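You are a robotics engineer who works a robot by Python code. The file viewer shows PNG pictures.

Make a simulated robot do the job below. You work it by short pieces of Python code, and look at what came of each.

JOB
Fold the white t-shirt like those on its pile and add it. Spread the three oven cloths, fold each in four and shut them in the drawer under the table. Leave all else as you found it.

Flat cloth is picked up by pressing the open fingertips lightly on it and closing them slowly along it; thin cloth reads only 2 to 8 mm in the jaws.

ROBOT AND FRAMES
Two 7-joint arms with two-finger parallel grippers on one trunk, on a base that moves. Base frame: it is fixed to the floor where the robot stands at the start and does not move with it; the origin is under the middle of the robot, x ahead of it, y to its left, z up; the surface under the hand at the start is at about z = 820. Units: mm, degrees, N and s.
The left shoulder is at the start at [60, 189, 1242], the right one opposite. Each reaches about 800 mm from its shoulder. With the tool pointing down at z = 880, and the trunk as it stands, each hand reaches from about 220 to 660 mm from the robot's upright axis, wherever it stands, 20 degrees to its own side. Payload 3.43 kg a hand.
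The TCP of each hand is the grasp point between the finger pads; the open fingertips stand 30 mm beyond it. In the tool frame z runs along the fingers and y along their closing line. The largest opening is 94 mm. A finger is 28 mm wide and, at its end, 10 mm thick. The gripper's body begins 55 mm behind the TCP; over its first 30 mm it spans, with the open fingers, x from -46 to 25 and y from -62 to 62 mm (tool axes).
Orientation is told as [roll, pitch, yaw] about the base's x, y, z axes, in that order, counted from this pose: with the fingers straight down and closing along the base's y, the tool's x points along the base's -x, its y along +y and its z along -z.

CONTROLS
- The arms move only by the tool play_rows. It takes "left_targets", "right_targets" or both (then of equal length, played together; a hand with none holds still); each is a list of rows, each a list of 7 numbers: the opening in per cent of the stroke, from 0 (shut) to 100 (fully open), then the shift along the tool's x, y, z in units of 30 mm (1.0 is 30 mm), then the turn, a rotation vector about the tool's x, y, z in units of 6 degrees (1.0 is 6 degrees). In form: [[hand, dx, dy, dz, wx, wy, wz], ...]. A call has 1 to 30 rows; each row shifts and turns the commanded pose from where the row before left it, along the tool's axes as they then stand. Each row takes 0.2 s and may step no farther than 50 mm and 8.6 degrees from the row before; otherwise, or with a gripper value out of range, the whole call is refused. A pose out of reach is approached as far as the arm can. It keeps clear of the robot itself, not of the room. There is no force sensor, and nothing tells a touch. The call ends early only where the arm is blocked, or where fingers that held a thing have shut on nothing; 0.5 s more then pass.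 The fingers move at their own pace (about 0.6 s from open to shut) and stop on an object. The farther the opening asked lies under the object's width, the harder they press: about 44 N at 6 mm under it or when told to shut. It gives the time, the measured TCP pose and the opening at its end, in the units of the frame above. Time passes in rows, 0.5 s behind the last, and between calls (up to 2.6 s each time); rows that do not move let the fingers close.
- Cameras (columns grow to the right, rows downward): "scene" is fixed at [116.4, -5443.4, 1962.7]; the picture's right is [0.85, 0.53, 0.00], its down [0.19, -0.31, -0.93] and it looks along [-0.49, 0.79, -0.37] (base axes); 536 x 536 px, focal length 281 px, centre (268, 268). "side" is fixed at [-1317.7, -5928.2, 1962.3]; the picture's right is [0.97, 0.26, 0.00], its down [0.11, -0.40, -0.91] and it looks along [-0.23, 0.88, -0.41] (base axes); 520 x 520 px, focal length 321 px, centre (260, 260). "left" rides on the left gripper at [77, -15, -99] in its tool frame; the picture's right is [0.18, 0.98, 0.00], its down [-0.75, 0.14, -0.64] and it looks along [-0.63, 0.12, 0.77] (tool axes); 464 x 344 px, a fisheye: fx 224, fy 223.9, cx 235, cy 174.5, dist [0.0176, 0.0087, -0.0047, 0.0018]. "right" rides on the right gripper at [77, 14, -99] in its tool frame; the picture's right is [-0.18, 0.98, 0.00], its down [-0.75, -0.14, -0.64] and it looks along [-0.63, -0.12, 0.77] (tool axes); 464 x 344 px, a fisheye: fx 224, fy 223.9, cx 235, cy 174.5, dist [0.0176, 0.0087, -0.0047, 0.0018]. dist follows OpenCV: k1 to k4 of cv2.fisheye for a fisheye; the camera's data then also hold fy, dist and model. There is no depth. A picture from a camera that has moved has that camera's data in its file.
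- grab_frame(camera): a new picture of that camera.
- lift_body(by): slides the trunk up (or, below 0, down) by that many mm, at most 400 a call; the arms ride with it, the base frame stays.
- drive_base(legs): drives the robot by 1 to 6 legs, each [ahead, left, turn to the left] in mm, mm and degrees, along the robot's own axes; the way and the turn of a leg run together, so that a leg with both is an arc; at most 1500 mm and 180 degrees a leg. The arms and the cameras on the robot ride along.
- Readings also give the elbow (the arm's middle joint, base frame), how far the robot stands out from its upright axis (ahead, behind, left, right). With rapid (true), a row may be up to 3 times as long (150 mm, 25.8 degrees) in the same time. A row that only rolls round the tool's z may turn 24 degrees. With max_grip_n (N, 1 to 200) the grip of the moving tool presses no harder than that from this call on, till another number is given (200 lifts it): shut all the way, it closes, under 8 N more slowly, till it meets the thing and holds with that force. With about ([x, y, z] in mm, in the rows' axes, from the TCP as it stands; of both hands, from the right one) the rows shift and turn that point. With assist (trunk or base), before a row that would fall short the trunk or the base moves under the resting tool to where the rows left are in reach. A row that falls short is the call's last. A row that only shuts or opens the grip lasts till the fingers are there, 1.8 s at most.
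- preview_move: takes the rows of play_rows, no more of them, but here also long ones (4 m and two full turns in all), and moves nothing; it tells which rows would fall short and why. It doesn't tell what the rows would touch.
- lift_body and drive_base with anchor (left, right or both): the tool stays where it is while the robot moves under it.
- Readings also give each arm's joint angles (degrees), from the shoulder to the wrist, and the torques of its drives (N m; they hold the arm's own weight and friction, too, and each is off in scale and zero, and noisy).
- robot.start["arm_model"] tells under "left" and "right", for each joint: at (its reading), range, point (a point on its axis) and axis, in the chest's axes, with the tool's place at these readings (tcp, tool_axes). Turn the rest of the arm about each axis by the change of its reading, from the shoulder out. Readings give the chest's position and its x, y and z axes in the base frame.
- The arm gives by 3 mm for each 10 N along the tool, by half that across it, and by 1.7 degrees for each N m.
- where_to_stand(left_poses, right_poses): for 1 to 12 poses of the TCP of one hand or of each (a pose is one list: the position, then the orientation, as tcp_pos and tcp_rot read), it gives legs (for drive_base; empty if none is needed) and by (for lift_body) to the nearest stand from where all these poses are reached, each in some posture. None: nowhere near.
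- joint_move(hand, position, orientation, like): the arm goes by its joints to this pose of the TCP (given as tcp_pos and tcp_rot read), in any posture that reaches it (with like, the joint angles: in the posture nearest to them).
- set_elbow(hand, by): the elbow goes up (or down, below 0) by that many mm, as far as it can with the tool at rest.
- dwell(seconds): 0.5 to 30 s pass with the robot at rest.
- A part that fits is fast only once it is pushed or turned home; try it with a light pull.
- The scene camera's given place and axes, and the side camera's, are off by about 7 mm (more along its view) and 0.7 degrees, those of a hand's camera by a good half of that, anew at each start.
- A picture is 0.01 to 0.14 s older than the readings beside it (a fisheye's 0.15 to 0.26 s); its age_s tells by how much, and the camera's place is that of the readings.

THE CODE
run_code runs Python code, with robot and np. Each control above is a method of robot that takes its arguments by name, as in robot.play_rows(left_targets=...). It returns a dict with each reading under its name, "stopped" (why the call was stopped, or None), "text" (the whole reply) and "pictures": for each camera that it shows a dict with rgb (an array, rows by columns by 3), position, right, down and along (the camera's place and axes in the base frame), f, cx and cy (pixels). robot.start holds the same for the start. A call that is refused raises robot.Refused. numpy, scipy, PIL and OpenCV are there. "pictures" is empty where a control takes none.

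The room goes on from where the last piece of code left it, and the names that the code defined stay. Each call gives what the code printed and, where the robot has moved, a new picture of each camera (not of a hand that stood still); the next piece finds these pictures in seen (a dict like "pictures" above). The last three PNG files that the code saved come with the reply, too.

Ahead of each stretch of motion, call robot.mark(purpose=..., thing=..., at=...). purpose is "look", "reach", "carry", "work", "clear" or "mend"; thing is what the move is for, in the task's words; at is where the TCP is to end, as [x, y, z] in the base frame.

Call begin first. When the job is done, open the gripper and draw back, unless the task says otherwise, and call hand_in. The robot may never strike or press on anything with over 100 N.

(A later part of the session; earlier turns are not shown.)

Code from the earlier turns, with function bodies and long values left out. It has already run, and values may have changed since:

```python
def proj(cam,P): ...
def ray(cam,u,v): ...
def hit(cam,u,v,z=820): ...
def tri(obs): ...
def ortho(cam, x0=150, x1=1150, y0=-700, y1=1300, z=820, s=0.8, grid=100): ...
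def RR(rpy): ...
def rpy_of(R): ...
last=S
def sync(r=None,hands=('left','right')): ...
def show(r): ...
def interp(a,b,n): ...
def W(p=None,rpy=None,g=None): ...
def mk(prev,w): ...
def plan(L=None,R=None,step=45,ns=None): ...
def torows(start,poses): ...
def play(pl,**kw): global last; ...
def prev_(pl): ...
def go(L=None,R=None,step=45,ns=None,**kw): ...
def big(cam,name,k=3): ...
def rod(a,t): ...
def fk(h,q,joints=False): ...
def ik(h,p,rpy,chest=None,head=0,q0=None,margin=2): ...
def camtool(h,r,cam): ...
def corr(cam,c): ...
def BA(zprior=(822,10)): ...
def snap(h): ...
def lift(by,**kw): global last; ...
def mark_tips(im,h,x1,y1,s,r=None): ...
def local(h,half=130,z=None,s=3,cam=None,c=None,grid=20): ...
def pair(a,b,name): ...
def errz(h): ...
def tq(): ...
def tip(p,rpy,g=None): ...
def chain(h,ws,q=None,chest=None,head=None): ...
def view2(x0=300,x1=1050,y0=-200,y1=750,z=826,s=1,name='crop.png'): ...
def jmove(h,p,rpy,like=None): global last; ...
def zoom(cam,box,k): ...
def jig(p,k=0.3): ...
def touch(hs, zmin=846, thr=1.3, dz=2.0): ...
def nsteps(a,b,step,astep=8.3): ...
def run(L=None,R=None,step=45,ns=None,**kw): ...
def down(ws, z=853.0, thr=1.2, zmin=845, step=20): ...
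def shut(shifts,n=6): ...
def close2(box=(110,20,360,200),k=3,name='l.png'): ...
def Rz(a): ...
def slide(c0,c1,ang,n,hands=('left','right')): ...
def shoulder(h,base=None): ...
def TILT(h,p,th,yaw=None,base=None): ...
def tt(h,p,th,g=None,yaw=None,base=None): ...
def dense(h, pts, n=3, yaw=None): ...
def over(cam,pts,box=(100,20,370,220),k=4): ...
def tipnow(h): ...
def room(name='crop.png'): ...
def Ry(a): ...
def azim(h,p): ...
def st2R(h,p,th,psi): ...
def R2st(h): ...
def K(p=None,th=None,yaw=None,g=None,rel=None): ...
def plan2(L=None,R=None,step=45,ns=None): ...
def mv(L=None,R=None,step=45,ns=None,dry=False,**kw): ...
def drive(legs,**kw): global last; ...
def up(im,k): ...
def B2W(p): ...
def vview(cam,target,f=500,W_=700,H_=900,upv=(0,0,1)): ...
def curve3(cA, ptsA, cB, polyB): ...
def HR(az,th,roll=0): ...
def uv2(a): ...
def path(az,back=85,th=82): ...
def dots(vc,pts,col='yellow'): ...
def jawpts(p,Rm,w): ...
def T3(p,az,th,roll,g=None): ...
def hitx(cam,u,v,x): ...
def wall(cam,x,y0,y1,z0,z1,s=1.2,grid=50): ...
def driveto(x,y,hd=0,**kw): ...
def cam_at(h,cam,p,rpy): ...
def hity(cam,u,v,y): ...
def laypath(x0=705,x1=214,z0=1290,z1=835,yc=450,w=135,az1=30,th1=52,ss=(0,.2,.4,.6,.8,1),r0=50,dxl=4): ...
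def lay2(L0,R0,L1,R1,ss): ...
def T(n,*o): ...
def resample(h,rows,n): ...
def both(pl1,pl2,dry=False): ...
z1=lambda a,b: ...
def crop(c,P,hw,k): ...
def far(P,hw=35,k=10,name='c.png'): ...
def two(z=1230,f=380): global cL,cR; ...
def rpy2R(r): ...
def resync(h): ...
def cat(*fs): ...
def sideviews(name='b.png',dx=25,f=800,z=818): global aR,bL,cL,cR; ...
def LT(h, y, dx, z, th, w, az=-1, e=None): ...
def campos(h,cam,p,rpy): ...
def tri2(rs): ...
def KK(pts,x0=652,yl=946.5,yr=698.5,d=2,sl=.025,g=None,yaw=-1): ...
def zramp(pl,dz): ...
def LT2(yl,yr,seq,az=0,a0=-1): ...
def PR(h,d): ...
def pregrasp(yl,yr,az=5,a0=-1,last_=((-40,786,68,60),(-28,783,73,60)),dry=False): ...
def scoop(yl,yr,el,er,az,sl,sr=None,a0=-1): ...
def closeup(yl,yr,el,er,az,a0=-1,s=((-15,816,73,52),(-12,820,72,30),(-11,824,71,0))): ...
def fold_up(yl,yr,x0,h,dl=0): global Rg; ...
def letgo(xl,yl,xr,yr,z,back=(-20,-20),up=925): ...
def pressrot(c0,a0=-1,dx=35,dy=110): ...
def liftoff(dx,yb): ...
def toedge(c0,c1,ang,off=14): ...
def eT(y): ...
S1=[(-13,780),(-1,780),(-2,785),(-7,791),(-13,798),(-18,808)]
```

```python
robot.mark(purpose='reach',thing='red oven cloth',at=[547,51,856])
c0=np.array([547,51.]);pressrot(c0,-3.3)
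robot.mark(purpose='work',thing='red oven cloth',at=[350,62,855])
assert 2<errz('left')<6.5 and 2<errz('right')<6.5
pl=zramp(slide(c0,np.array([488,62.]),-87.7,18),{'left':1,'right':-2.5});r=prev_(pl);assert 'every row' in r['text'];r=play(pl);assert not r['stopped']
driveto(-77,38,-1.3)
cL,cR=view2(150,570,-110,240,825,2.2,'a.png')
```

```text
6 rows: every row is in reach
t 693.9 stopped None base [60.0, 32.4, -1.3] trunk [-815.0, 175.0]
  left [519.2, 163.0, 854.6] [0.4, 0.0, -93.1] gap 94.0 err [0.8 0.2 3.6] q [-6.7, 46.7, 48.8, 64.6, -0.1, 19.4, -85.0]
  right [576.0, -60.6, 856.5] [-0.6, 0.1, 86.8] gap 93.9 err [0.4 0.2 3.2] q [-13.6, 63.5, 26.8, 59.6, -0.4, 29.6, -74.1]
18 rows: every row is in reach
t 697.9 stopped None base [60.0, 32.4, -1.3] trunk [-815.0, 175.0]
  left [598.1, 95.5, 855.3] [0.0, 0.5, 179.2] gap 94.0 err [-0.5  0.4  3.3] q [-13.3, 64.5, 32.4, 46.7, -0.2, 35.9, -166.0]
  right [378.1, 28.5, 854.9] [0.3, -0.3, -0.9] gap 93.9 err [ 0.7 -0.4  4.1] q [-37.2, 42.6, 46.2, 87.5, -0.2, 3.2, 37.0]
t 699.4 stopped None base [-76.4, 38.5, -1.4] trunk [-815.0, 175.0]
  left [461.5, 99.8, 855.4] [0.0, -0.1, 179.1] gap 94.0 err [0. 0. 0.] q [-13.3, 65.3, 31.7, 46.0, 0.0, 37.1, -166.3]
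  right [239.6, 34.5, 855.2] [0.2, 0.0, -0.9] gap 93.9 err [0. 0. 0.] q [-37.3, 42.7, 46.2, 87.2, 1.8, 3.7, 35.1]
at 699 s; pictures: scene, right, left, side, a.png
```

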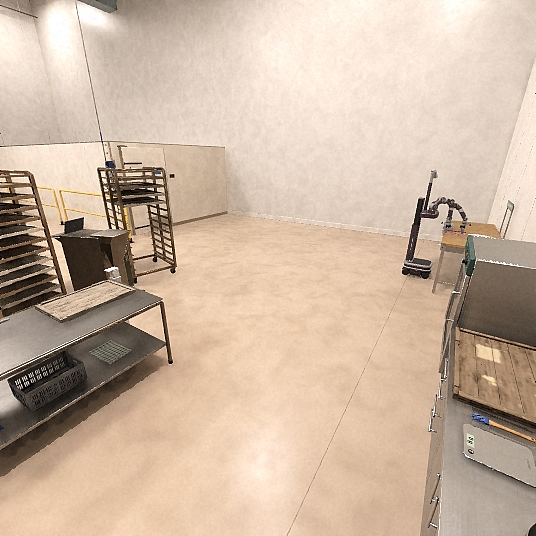

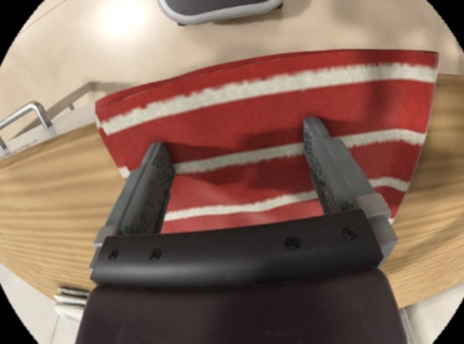

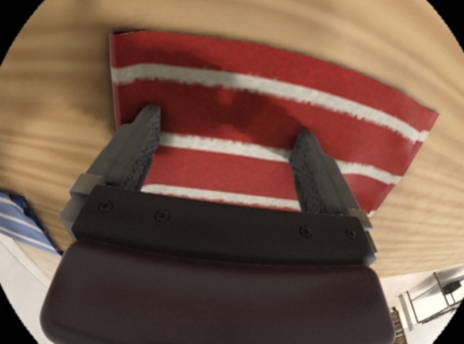

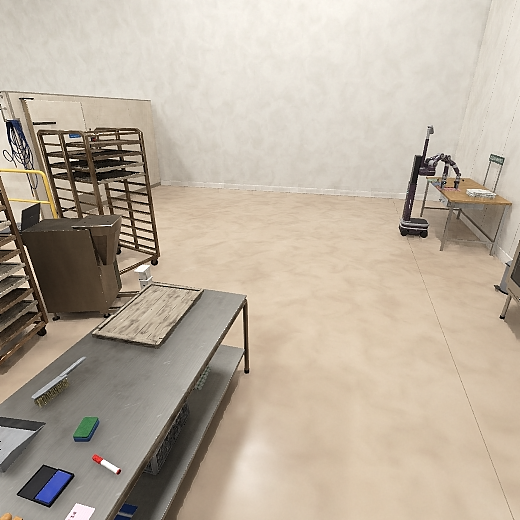

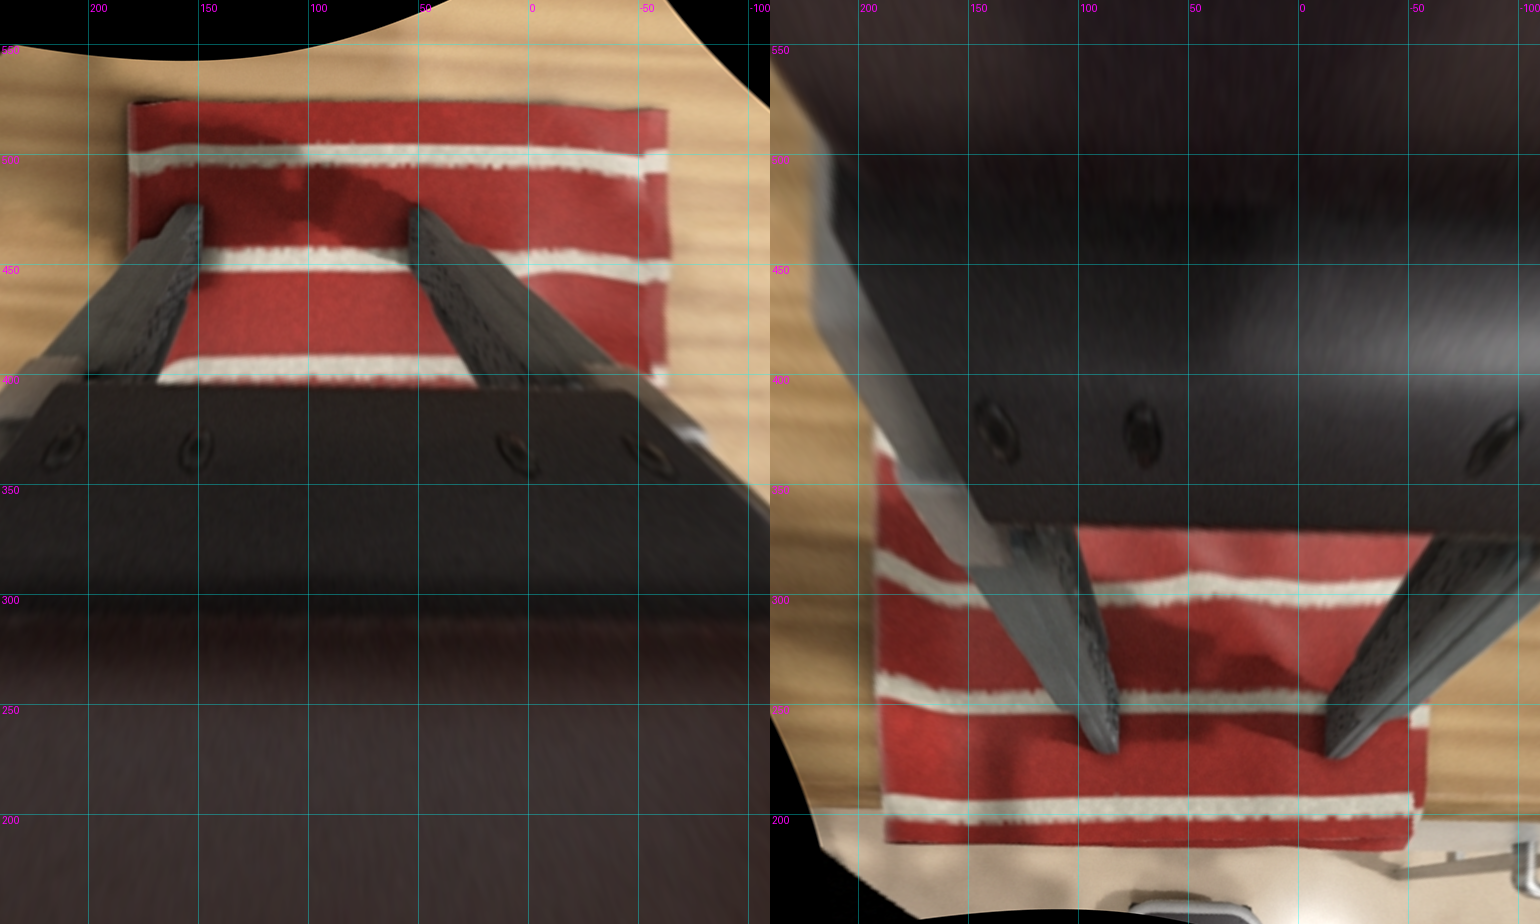

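```python
hv=[cR]
robot.mark(purpose='reach',thing='red oven cloth',at=[172,63,835])
liftoff(-6,45)
hv.append(snap('right'));hv.append(snap('left'))
driveto(-226,62,-1)
cL,cR=view2(140,590,-115,245,825,2.2,'a.png');hv+= [cR,cL]
```

```text
15 rows: every row is in reach
t 703.4 stopped None base [-76.2, 38.4, -1.4] trunk [-815.0, 175.0]
  left [408.5, 155.5, 1015.0] [4.9, -0.7, -90.9] gap 60.0 err [0.5 0.1 0.1] q [-7.9, 22.9, 43.3, 78.7, -0.1, 30.0, -81.5]
  right [403.4, -55.6, 1015.1] [-4.6, -1.2, 89.1] gap 60.0 err [ 0.4 -0.   0.2] q [-14.5, 30.2, 31.1, 84.9, 0.1, 28.9, -75.9]
t 705.4 stopped None base [-228.1, 59.6, -1.0] trunk [-815.0, 175.0]
  left [252.2, 184.0, 1014.6] [4.9, -0.7, -90.4] gap 60.0 err [0. 0. 0.] q [-7.9, 23.0, 43.3, 78.6, -0.1, 30.1, -81.6]
  right [248.3, -26.4, 1014.9] [-4.9, -1.1, 89.6] gap 60.0 err [0. 0. 0.] q [-14.7, 30.1, 31.2, 85.1, -0.2, 28.5, -75.5]
at 705 s; pictures: scene, right, left, side, a.png
```

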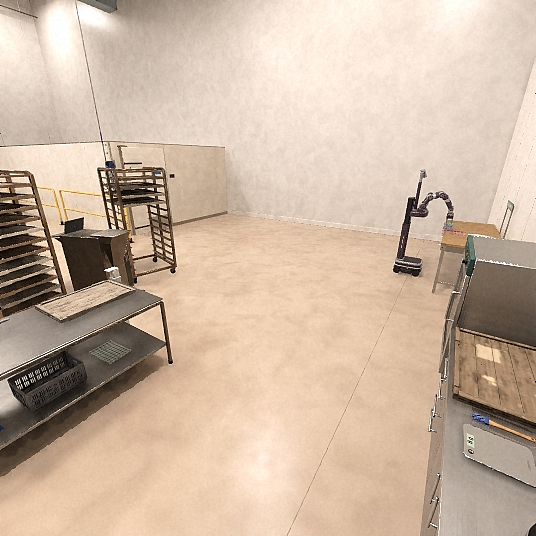

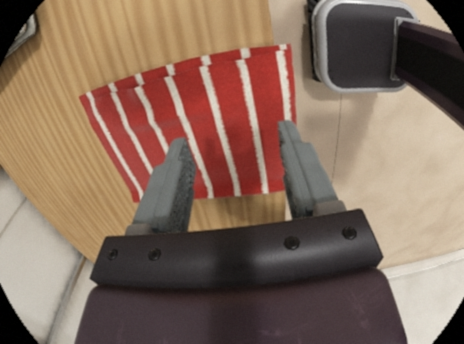

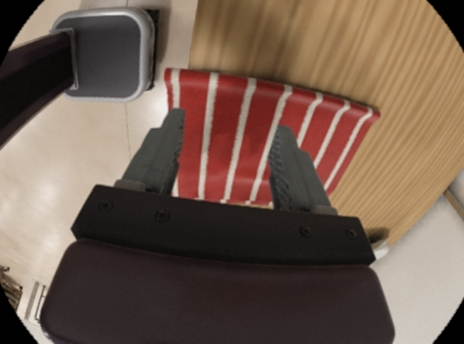

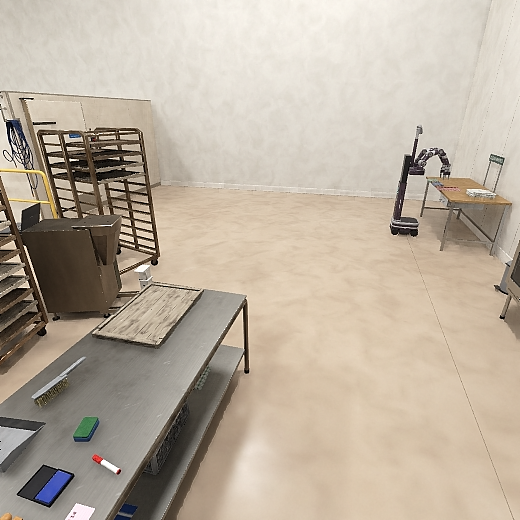

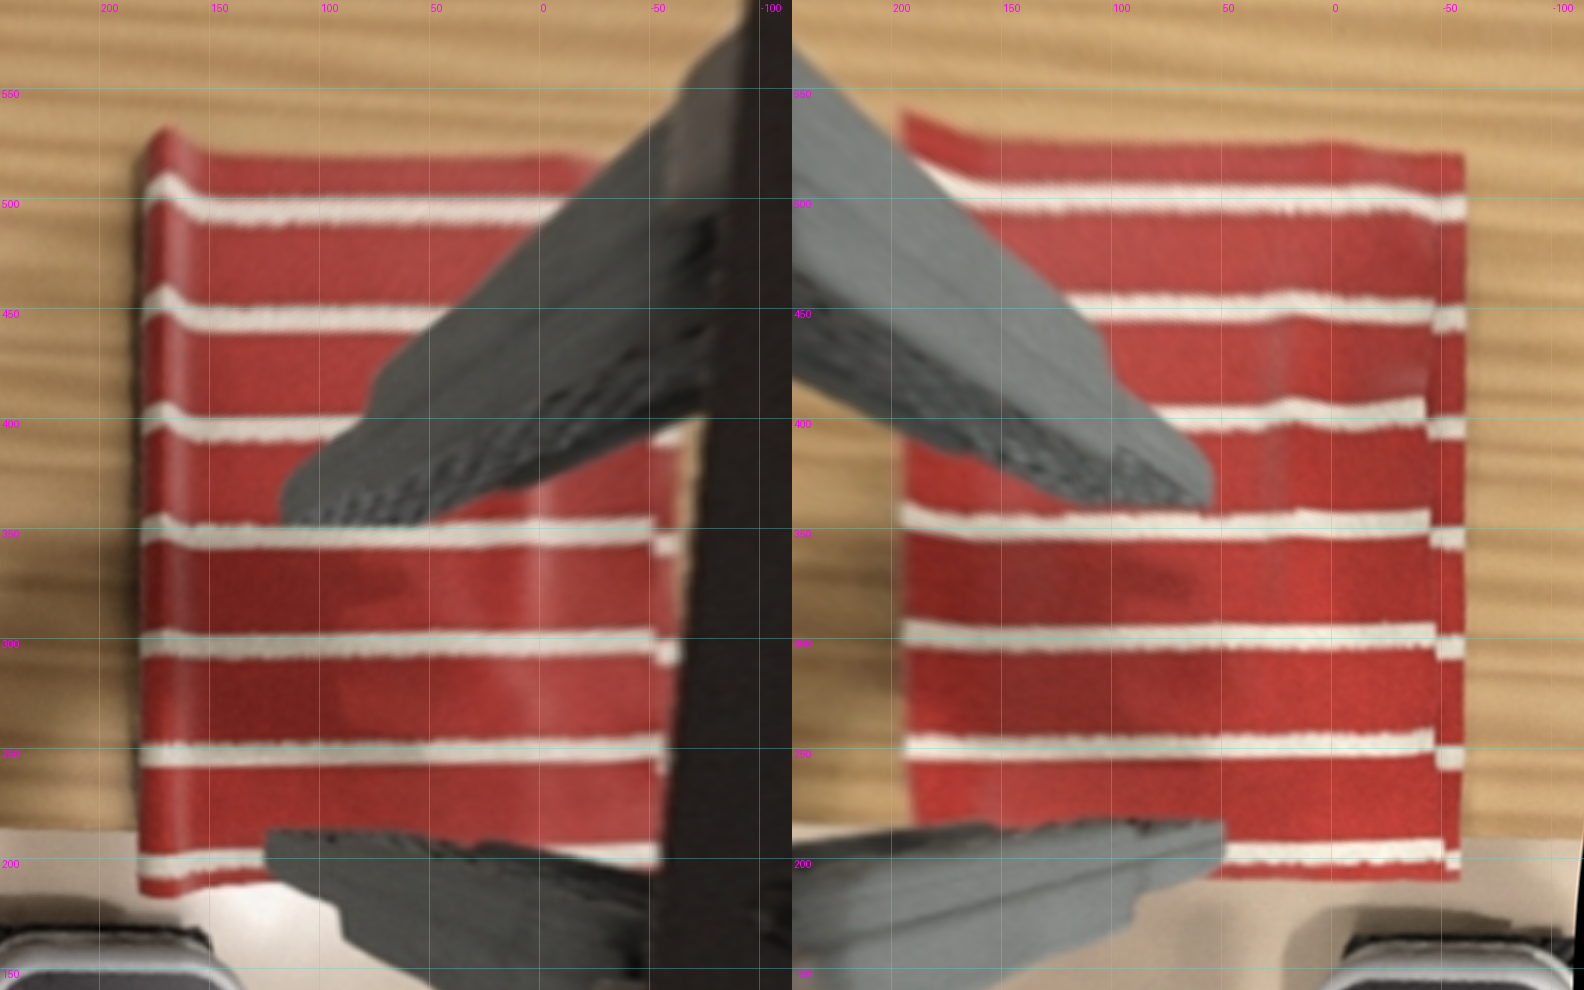

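```python
ok=pregrasp(147,-22,az=11,last_=((-44,796,66,60),(-31,794,70,60)))
if ok is True: sideviews(dx=10,f=1000,z=815);old=(bL,aR);hv+=[cL,cR]
```

```text
11 rows: every row is in reach
t 708.0 stopped None base [-228.0, 59.6, -1.0] trunk [-815.0, 175.0]
  left [161.5, 150.3, 833.1] [70.0, -0.1, -102.0] gap 60.0 err [ 0.8 -0.4  0.6] q [-21.5, 60.1, 82.8, 56.0, 9.6, -88.8, -86.6]
  right [157.4, -25.1, 832.6] [-70.0, 0.1, 100.0] gap 60.0 err [-0.   0.   0.1] q [-28.0, 62.9, 76.3, 61.4, 16.2, -89.8, -84.1]
[23.2, 170.1, 1170.8] [21.8, -30.1, 1169.1]
at 708 s; pictures: scene, right, left, side, b.png
```

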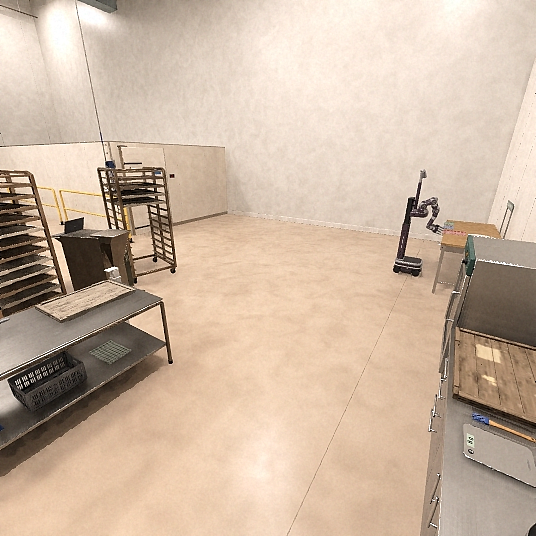

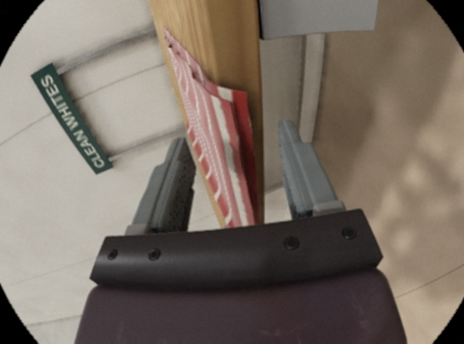

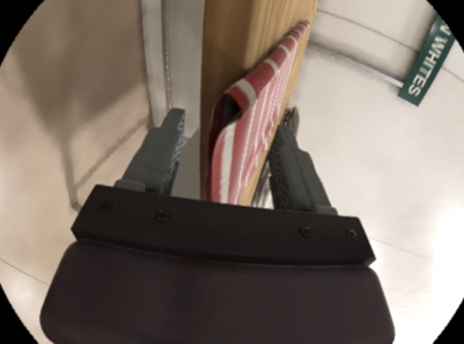

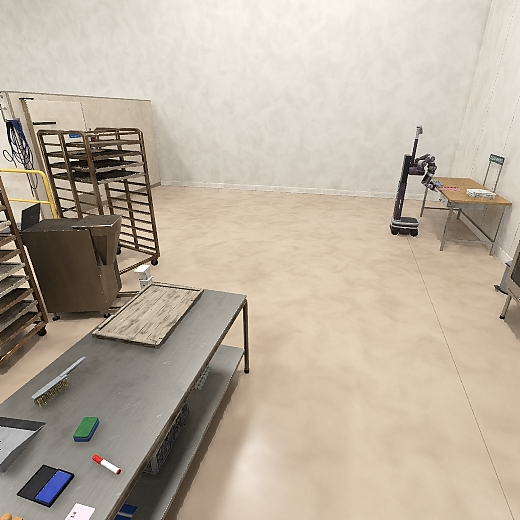

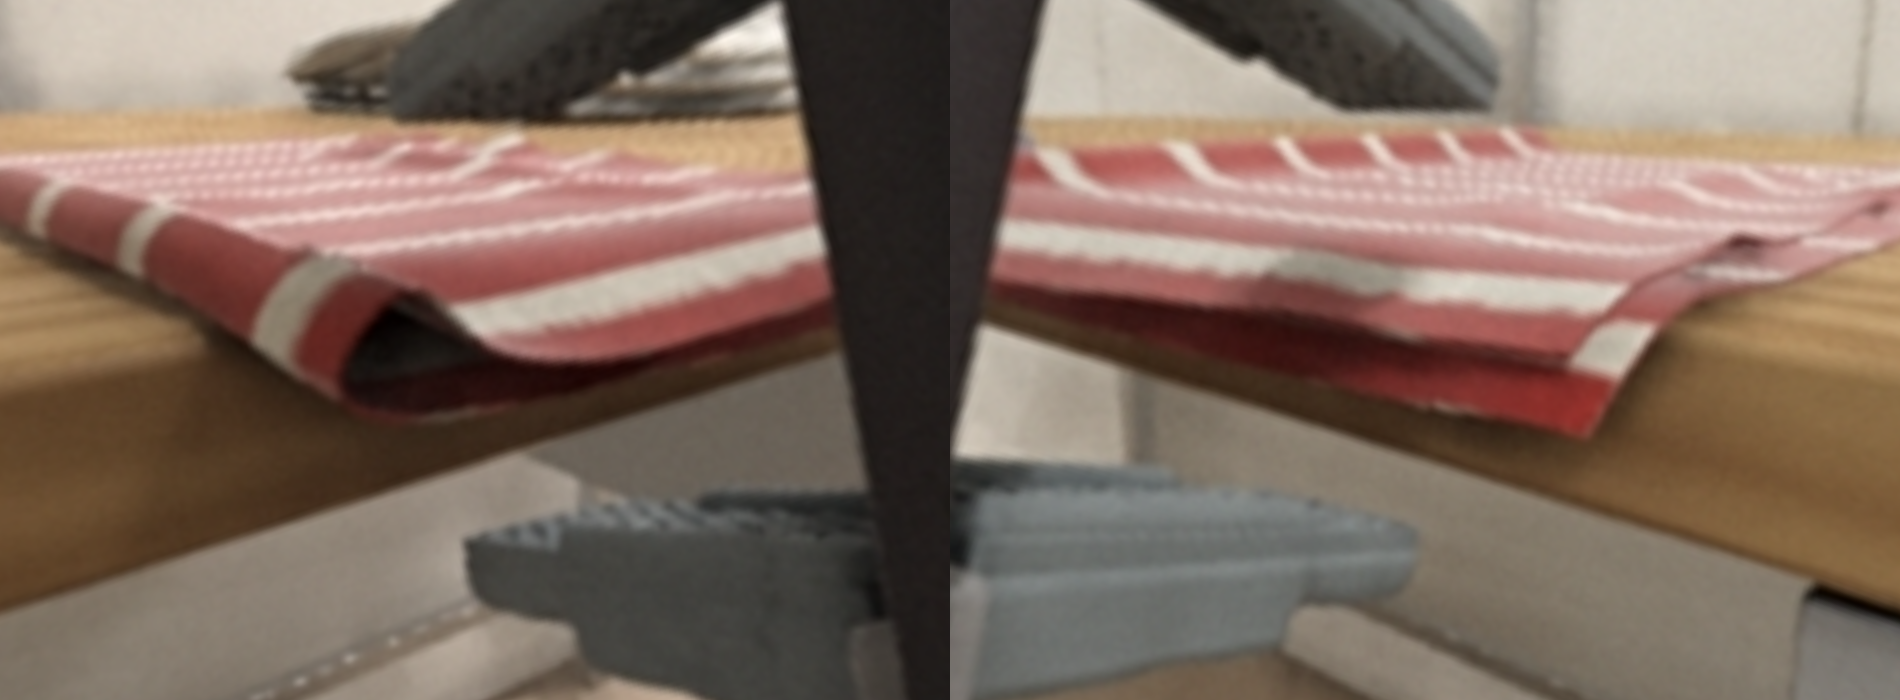

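```python
print('L under',[np.round(hit(bL,*p,790),1) for p in[(10,610),(400,490)]],'R',[np.round(hit(aR,*p,790),1) for p in[(500,478),(850,583)]])
print(hity(aR,638,437,-58),hity(bL,400,420,170))
scoop(146,-21,209,206,11,[(-18,796),(-6,798),(-6,804),(-7,812)],[(-18,795),(-6,796),(-6,803),(-8,811)])
```

```text
L under [array([209.4, 215.1, 790. ]), array([208. , 153.1, 790. ])] R [array([205. , -17.7, 790. ]), array([204.1, -78.8, 790. ])]
[182.28019793 -58.         811.74333516] [184.27880537 170.         812.65459007]
4 rows: every row is in reach
t 709.2 stopped None base [-228.0, 59.6, -1.0] trunk [-815.0, 175.0]
  left [182.9, 150.0, 849.7] [72.8, -0.2, -102.0] gap 60.0 err [ 0.4 -0.1  0.2] q [-19.0, 57.8, 82.1, 56.3, 7.4, -88.9, -87.7]
  right [178.3, -24.8, 848.6] [-73.0, -0.1, 99.9] gap 60.0 err [-0.1 -0.3  0.1] q [-25.2, 61.1, 75.5, 61.4, 13.8, -90.6, -85.5]
at 709 s; pictures: scene, right, left, side, b.png
```

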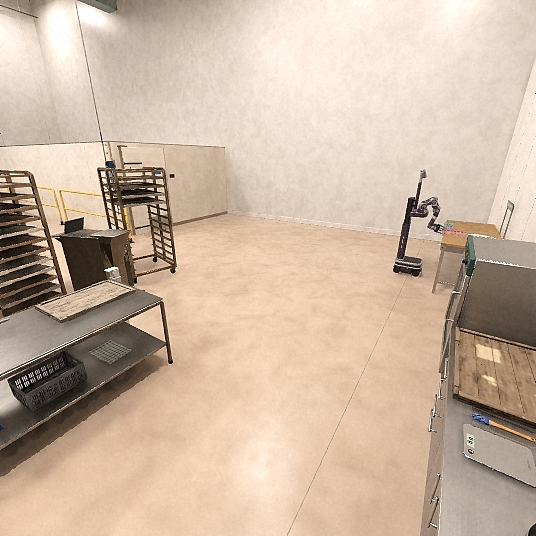

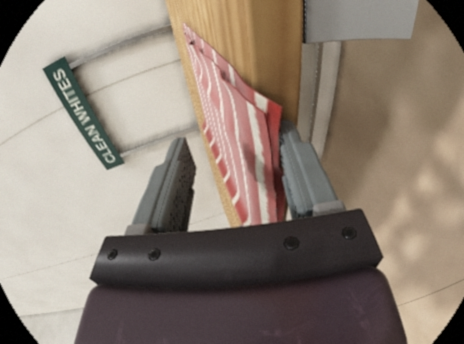

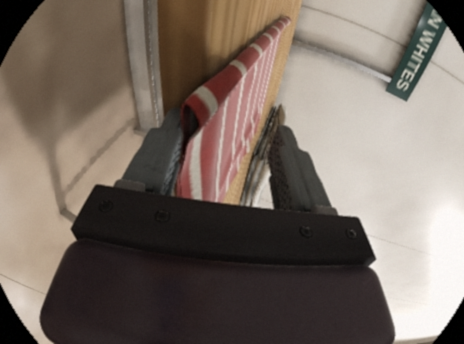

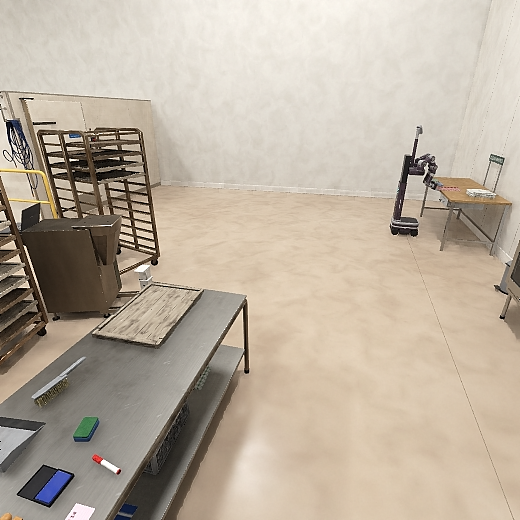

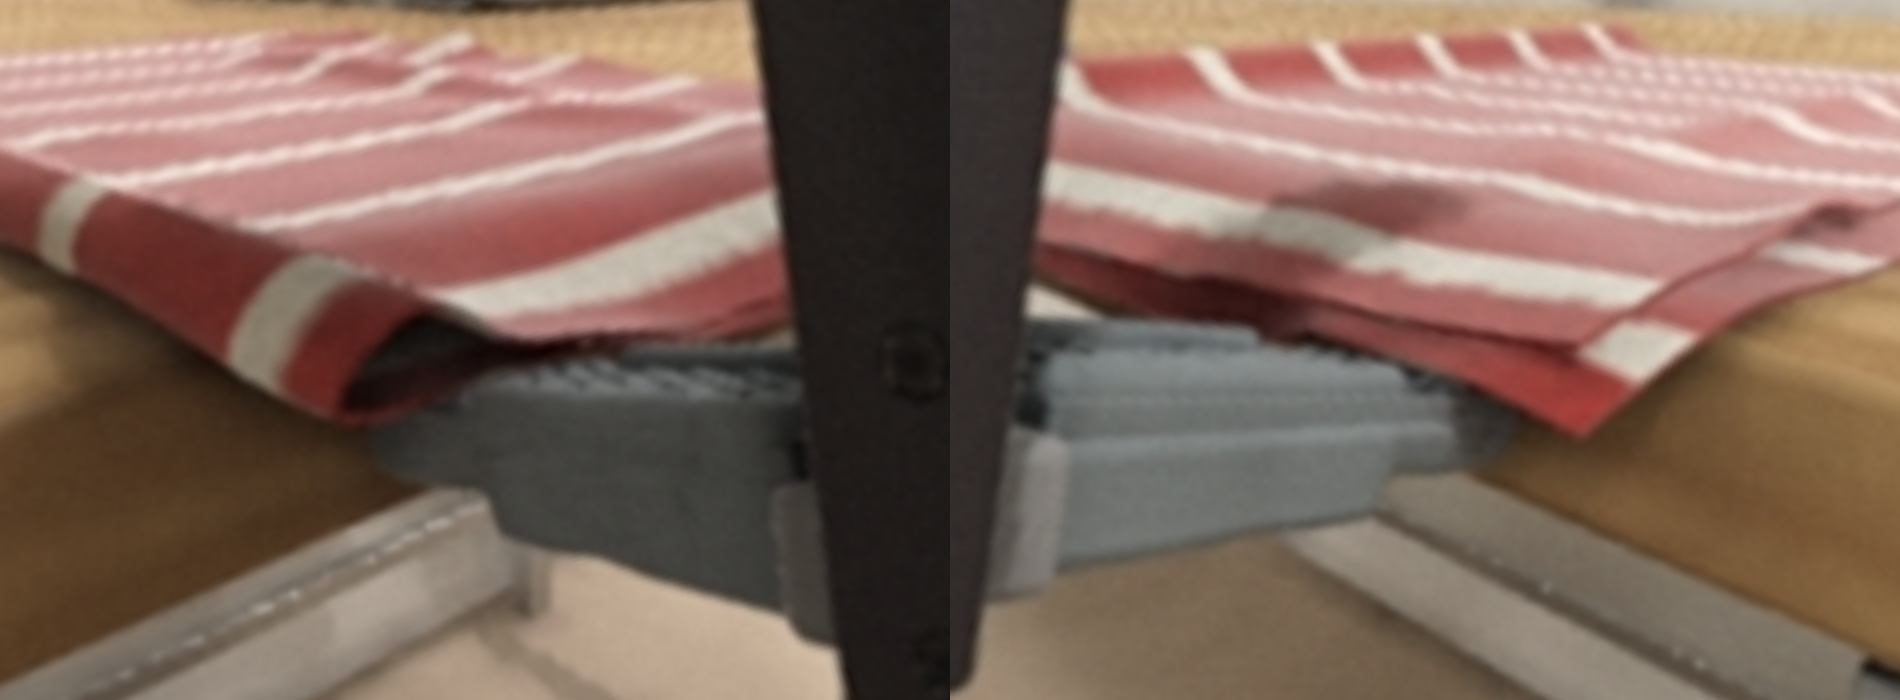

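```python
closeup(146,-21,209,206,11,s=((-8,817,73,52),(-7,822,72,30),(-7,826,71,0)))
assert 2.5<last['left_finger_gap']<4.5 and 2.5<last['right_finger_gap']<4.5
robot.mark(purpose='work',thing='red oven cloth',at=[486,61,868])
fold_up(146,-21,272,102,dl=1.5)
driveto(-103,58,-1)
print(tipnow('left'),tipnow('right'))
run(L=[tip((437,144,890),PR('left',70)),tip((463,143.5,860),PR('left',71))],R=[tip((435,-22.5,890),PR('right',70)),tip((461,-23,860),PR('right',71))],step=28)
cL,cR=view2(290,570,-110,230,826,2.8,'a.png')
```

```text
6 rows: every row is in reach
t 710.9 stopped None base [-228.0, 59.6, -1.0] trunk [-815.0, 175.0]
  left [174.4, 151.5, 835.9] [71.0, -0.2, -102.0] gap 5.0 err [ 0.1 -0.4  0.1] q [-19.3, 60.3, 81.7, 55.2, 7.6, -88.1, -87.4]
  right [171.6, -25.7, 836.9] [-71.6, 0.1, 99.9] gap 2.8 err [0.5 0.2 1.1] q [-25.7, 63.2, 75.1, 60.3, 14.3, -89.7, -85.4]
[202. 146. 826.] [199. -21. 826.]
Traceback (most recent call last):
  File "code219", line 2, in <module>
    assert 2.5<last['left_finger_gap']<4.5 and 2.5<last['right_finger_gap']<4.5
           ^^^^^^^^^^^^^^^^^^^^^^^^^^^^^^^^^^^^^^^^^^^^^^^^^^^^^^^^^^^^^^^^^^^^
AssertionError
at 712 s; pictures: scene, right, left, side, b.png
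```

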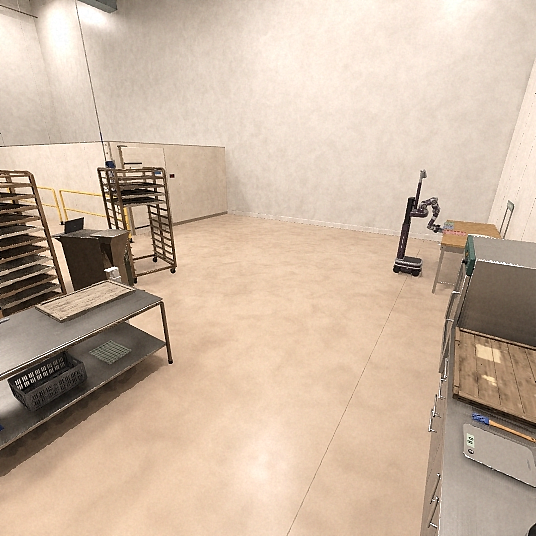

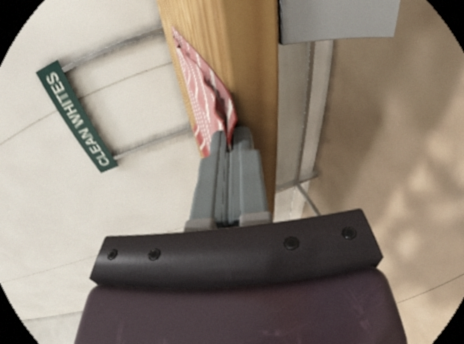

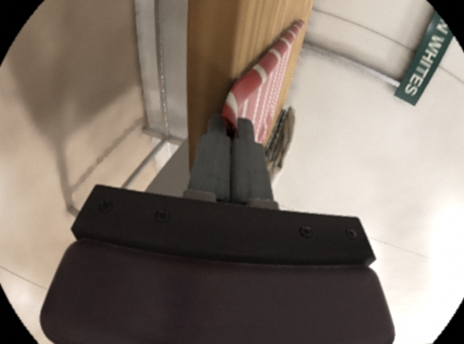

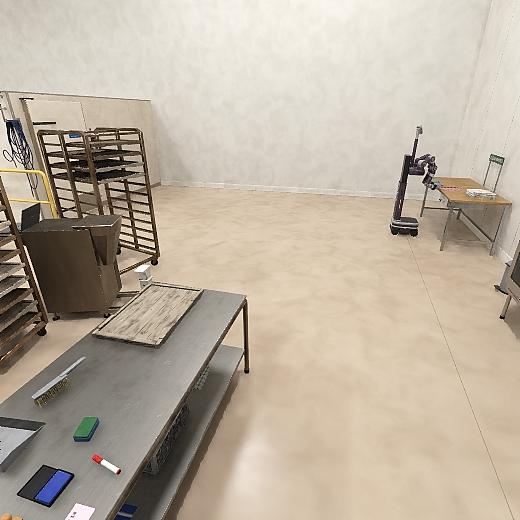

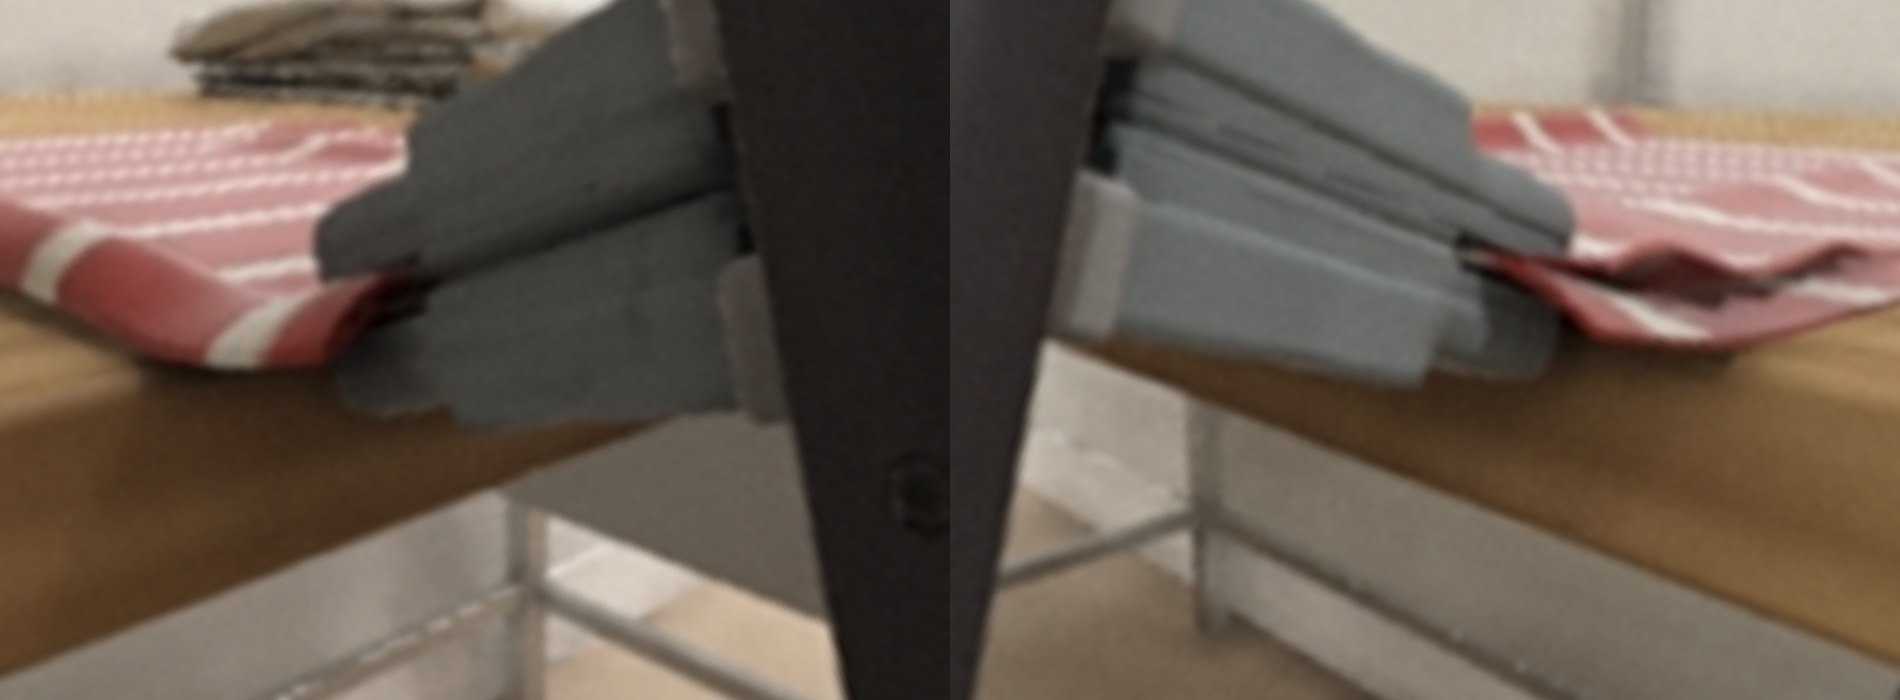

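```python
robot.mark(purpose='work',thing='red oven cloth',at=[486,61,868])
fold_up(146,-21,272,102,dl=1.5)
driveto(-103,58,-1)
print(tipnow('left'),tipnow('right'))
run(L=[tip((437,144,890),PR('left',70)),tip((463,143.5,860),PR('left',71))],R=[tip((435,-22.5,890),PR('right',70)),tip((461,-23,860),PR('right',71))],step=28)
cL,cR=view2(290,570,-110,230,826,2.8,'a.png')
```

```text
10 rows: every row is in reach
t 715.1 stopped None base [-228.0, 59.6, -1.0] trunk [-815.0, 175.0]
  left [270.5, 146.1, 954.9] [4.0, -0.8, -91.1] gap 5.3 err [-1.  -0.4 -0. ] q [-12.3, 37.2, 39.1, 71.1, -0.1, 28.4, -77.9]
  right [267.9, -22.0, 955.8] [-4.0, -0.9, 89.1] gap 2.8 err [-0.6 -0.5  0.9] q [-14.7, 39.9, 34.0, 74.0, -0.5, 28.0, -74.8]
t 717.2 stopped None base [-110.3, 58.7, -0.7] trunk [-812.0, 178.0]
  left [391.1, 145.8, 955.3] [4.1, -0.9, -91.1] gap 5.3 err [0. 0. 0.] q [-12.3, 37.1, 39.2, 71.2, -0.1, 28.3, -78.0]
  right [388.5, -22.2, 955.4] [-4.0, -0.9, 89.1] gap 2.8 err [0. 0. 0.] q [-14.7, 39.9, 34.0, 74.0, -0.5, 27.8, -74.7]
[393.23550499 145.28889601 925.38046807] [390.59981961 -21.76285695 925.4767705 ]
5 rows: every row is in reach
t 719.1 stopped None base [-110.4, 58.7, -0.7] trunk [-812.0, 178.0]
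  left [463.9, 149.4, 889.1] [0.4, -10.3, -94.7] gap 5.3 err [ 0.6  0.5 -0.4] q [-6.1, 65.7, 25.8, 45.3, 15.1, 43.2, -98.9]
  right [461.4, -28.3, 889.0] [-0.6, -10.4, 92.8] gap 2.8 err [ 0.3  0.1 -0.5] q [-8.0, 67.2, 22.2, 48.0, 15.5, 42.0, -97.0]
at 720 s; pictures: scene, right, left, side, a.png
```

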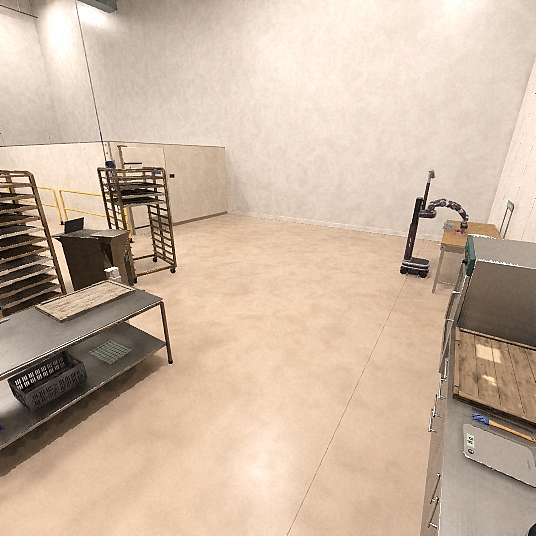

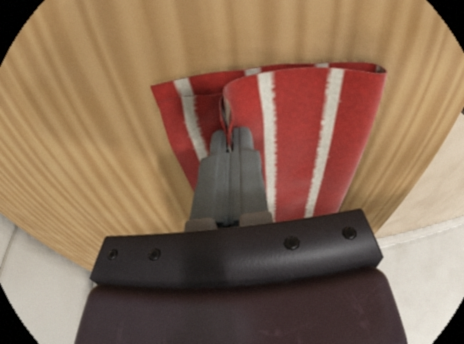

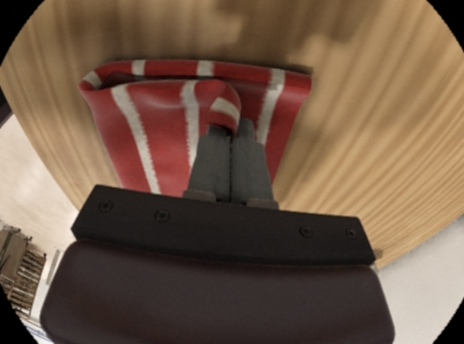

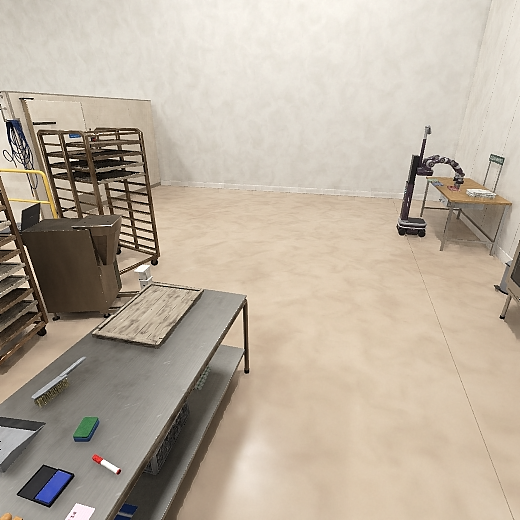

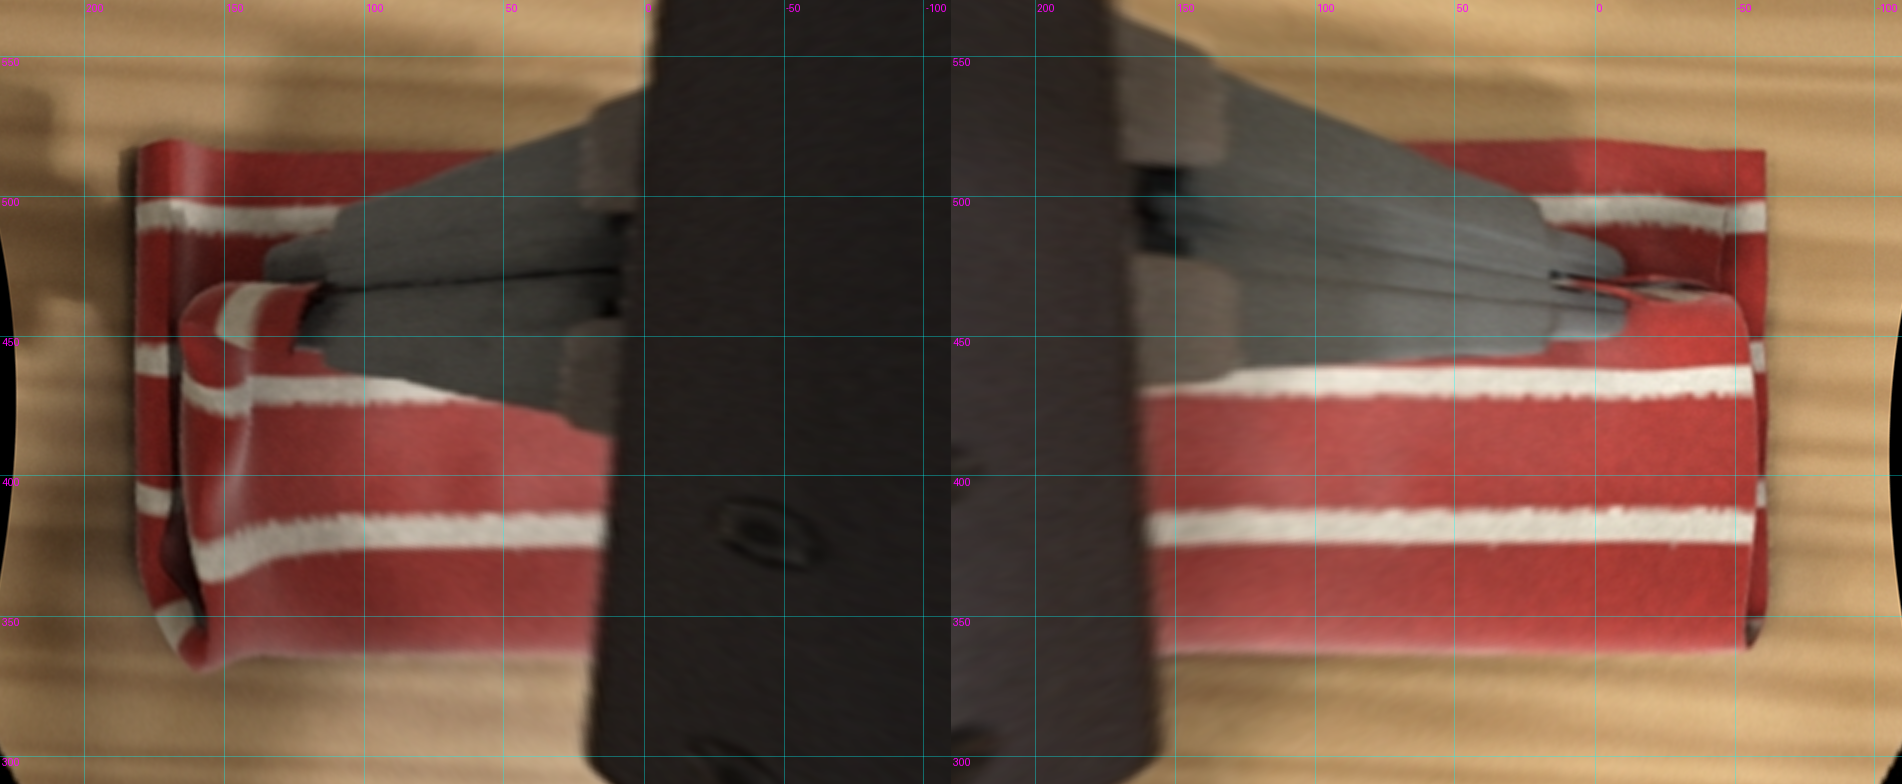

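```python
run(L=[tip((480,145,849),PR('left',70)),tip((491,146,842),PR('left',69))],R=[tip((478,-22,849),PR('right',70)),tip((489,-21.5,842),PR('right',69))],step=18)
robot.mark(purpose='clear',thing='red oven cloth',at=[450,61,925])
letgo(491,146,489,-21.5,843,back=(-38,-36),up=895)
cL,cR=view2(290,570,-110,230,829,2.8,'a.png')
```

```text
3 rows: every row is in reach
t 724.5 stopped None base [-110.4, 58.7, -0.7] trunk [-812.0, 178.0]
  left [490.2, 151.4, 871.1] [2.3, -10.3, -95.1] gap 5.3 err [-0.  -0.  -0.4] q [-5.5, 75.9, 19.5, 36.5, 14.3, 46.3, -98.4]
  right [488.4, -26.9, 872.6] [-2.3, -10.1, 93.1] gap 2.8 err [ 0.4 -0.   1.1] q [-8.0, 77.5, 15.8, 38.5, 13.9, 45.9, -95.1]
7 rows: every row is in reach
t 726.8 stopped None base [-110.4, 58.7, -0.7] trunk [-812.0, 178.0]
  left [454.3, 146.0, 924.5] [0.3, 0.1, -91.0] gap 30.2 err [ 1.3  0.  -0.5] q [-10.8, 58.0, 27.0, 51.2, -0.3, 43.4, -79.2]
  right [454.6, -21.5, 924.2] [-0.1, 0.1, 88.9] gap 29.7 err [ 1.6  0.  -0.8] q [-13.0, 61.3, 21.9, 52.3, -0.3, 44.2, -76.4]
at 727 s; pictures: scene, right, left, side, a.png
```

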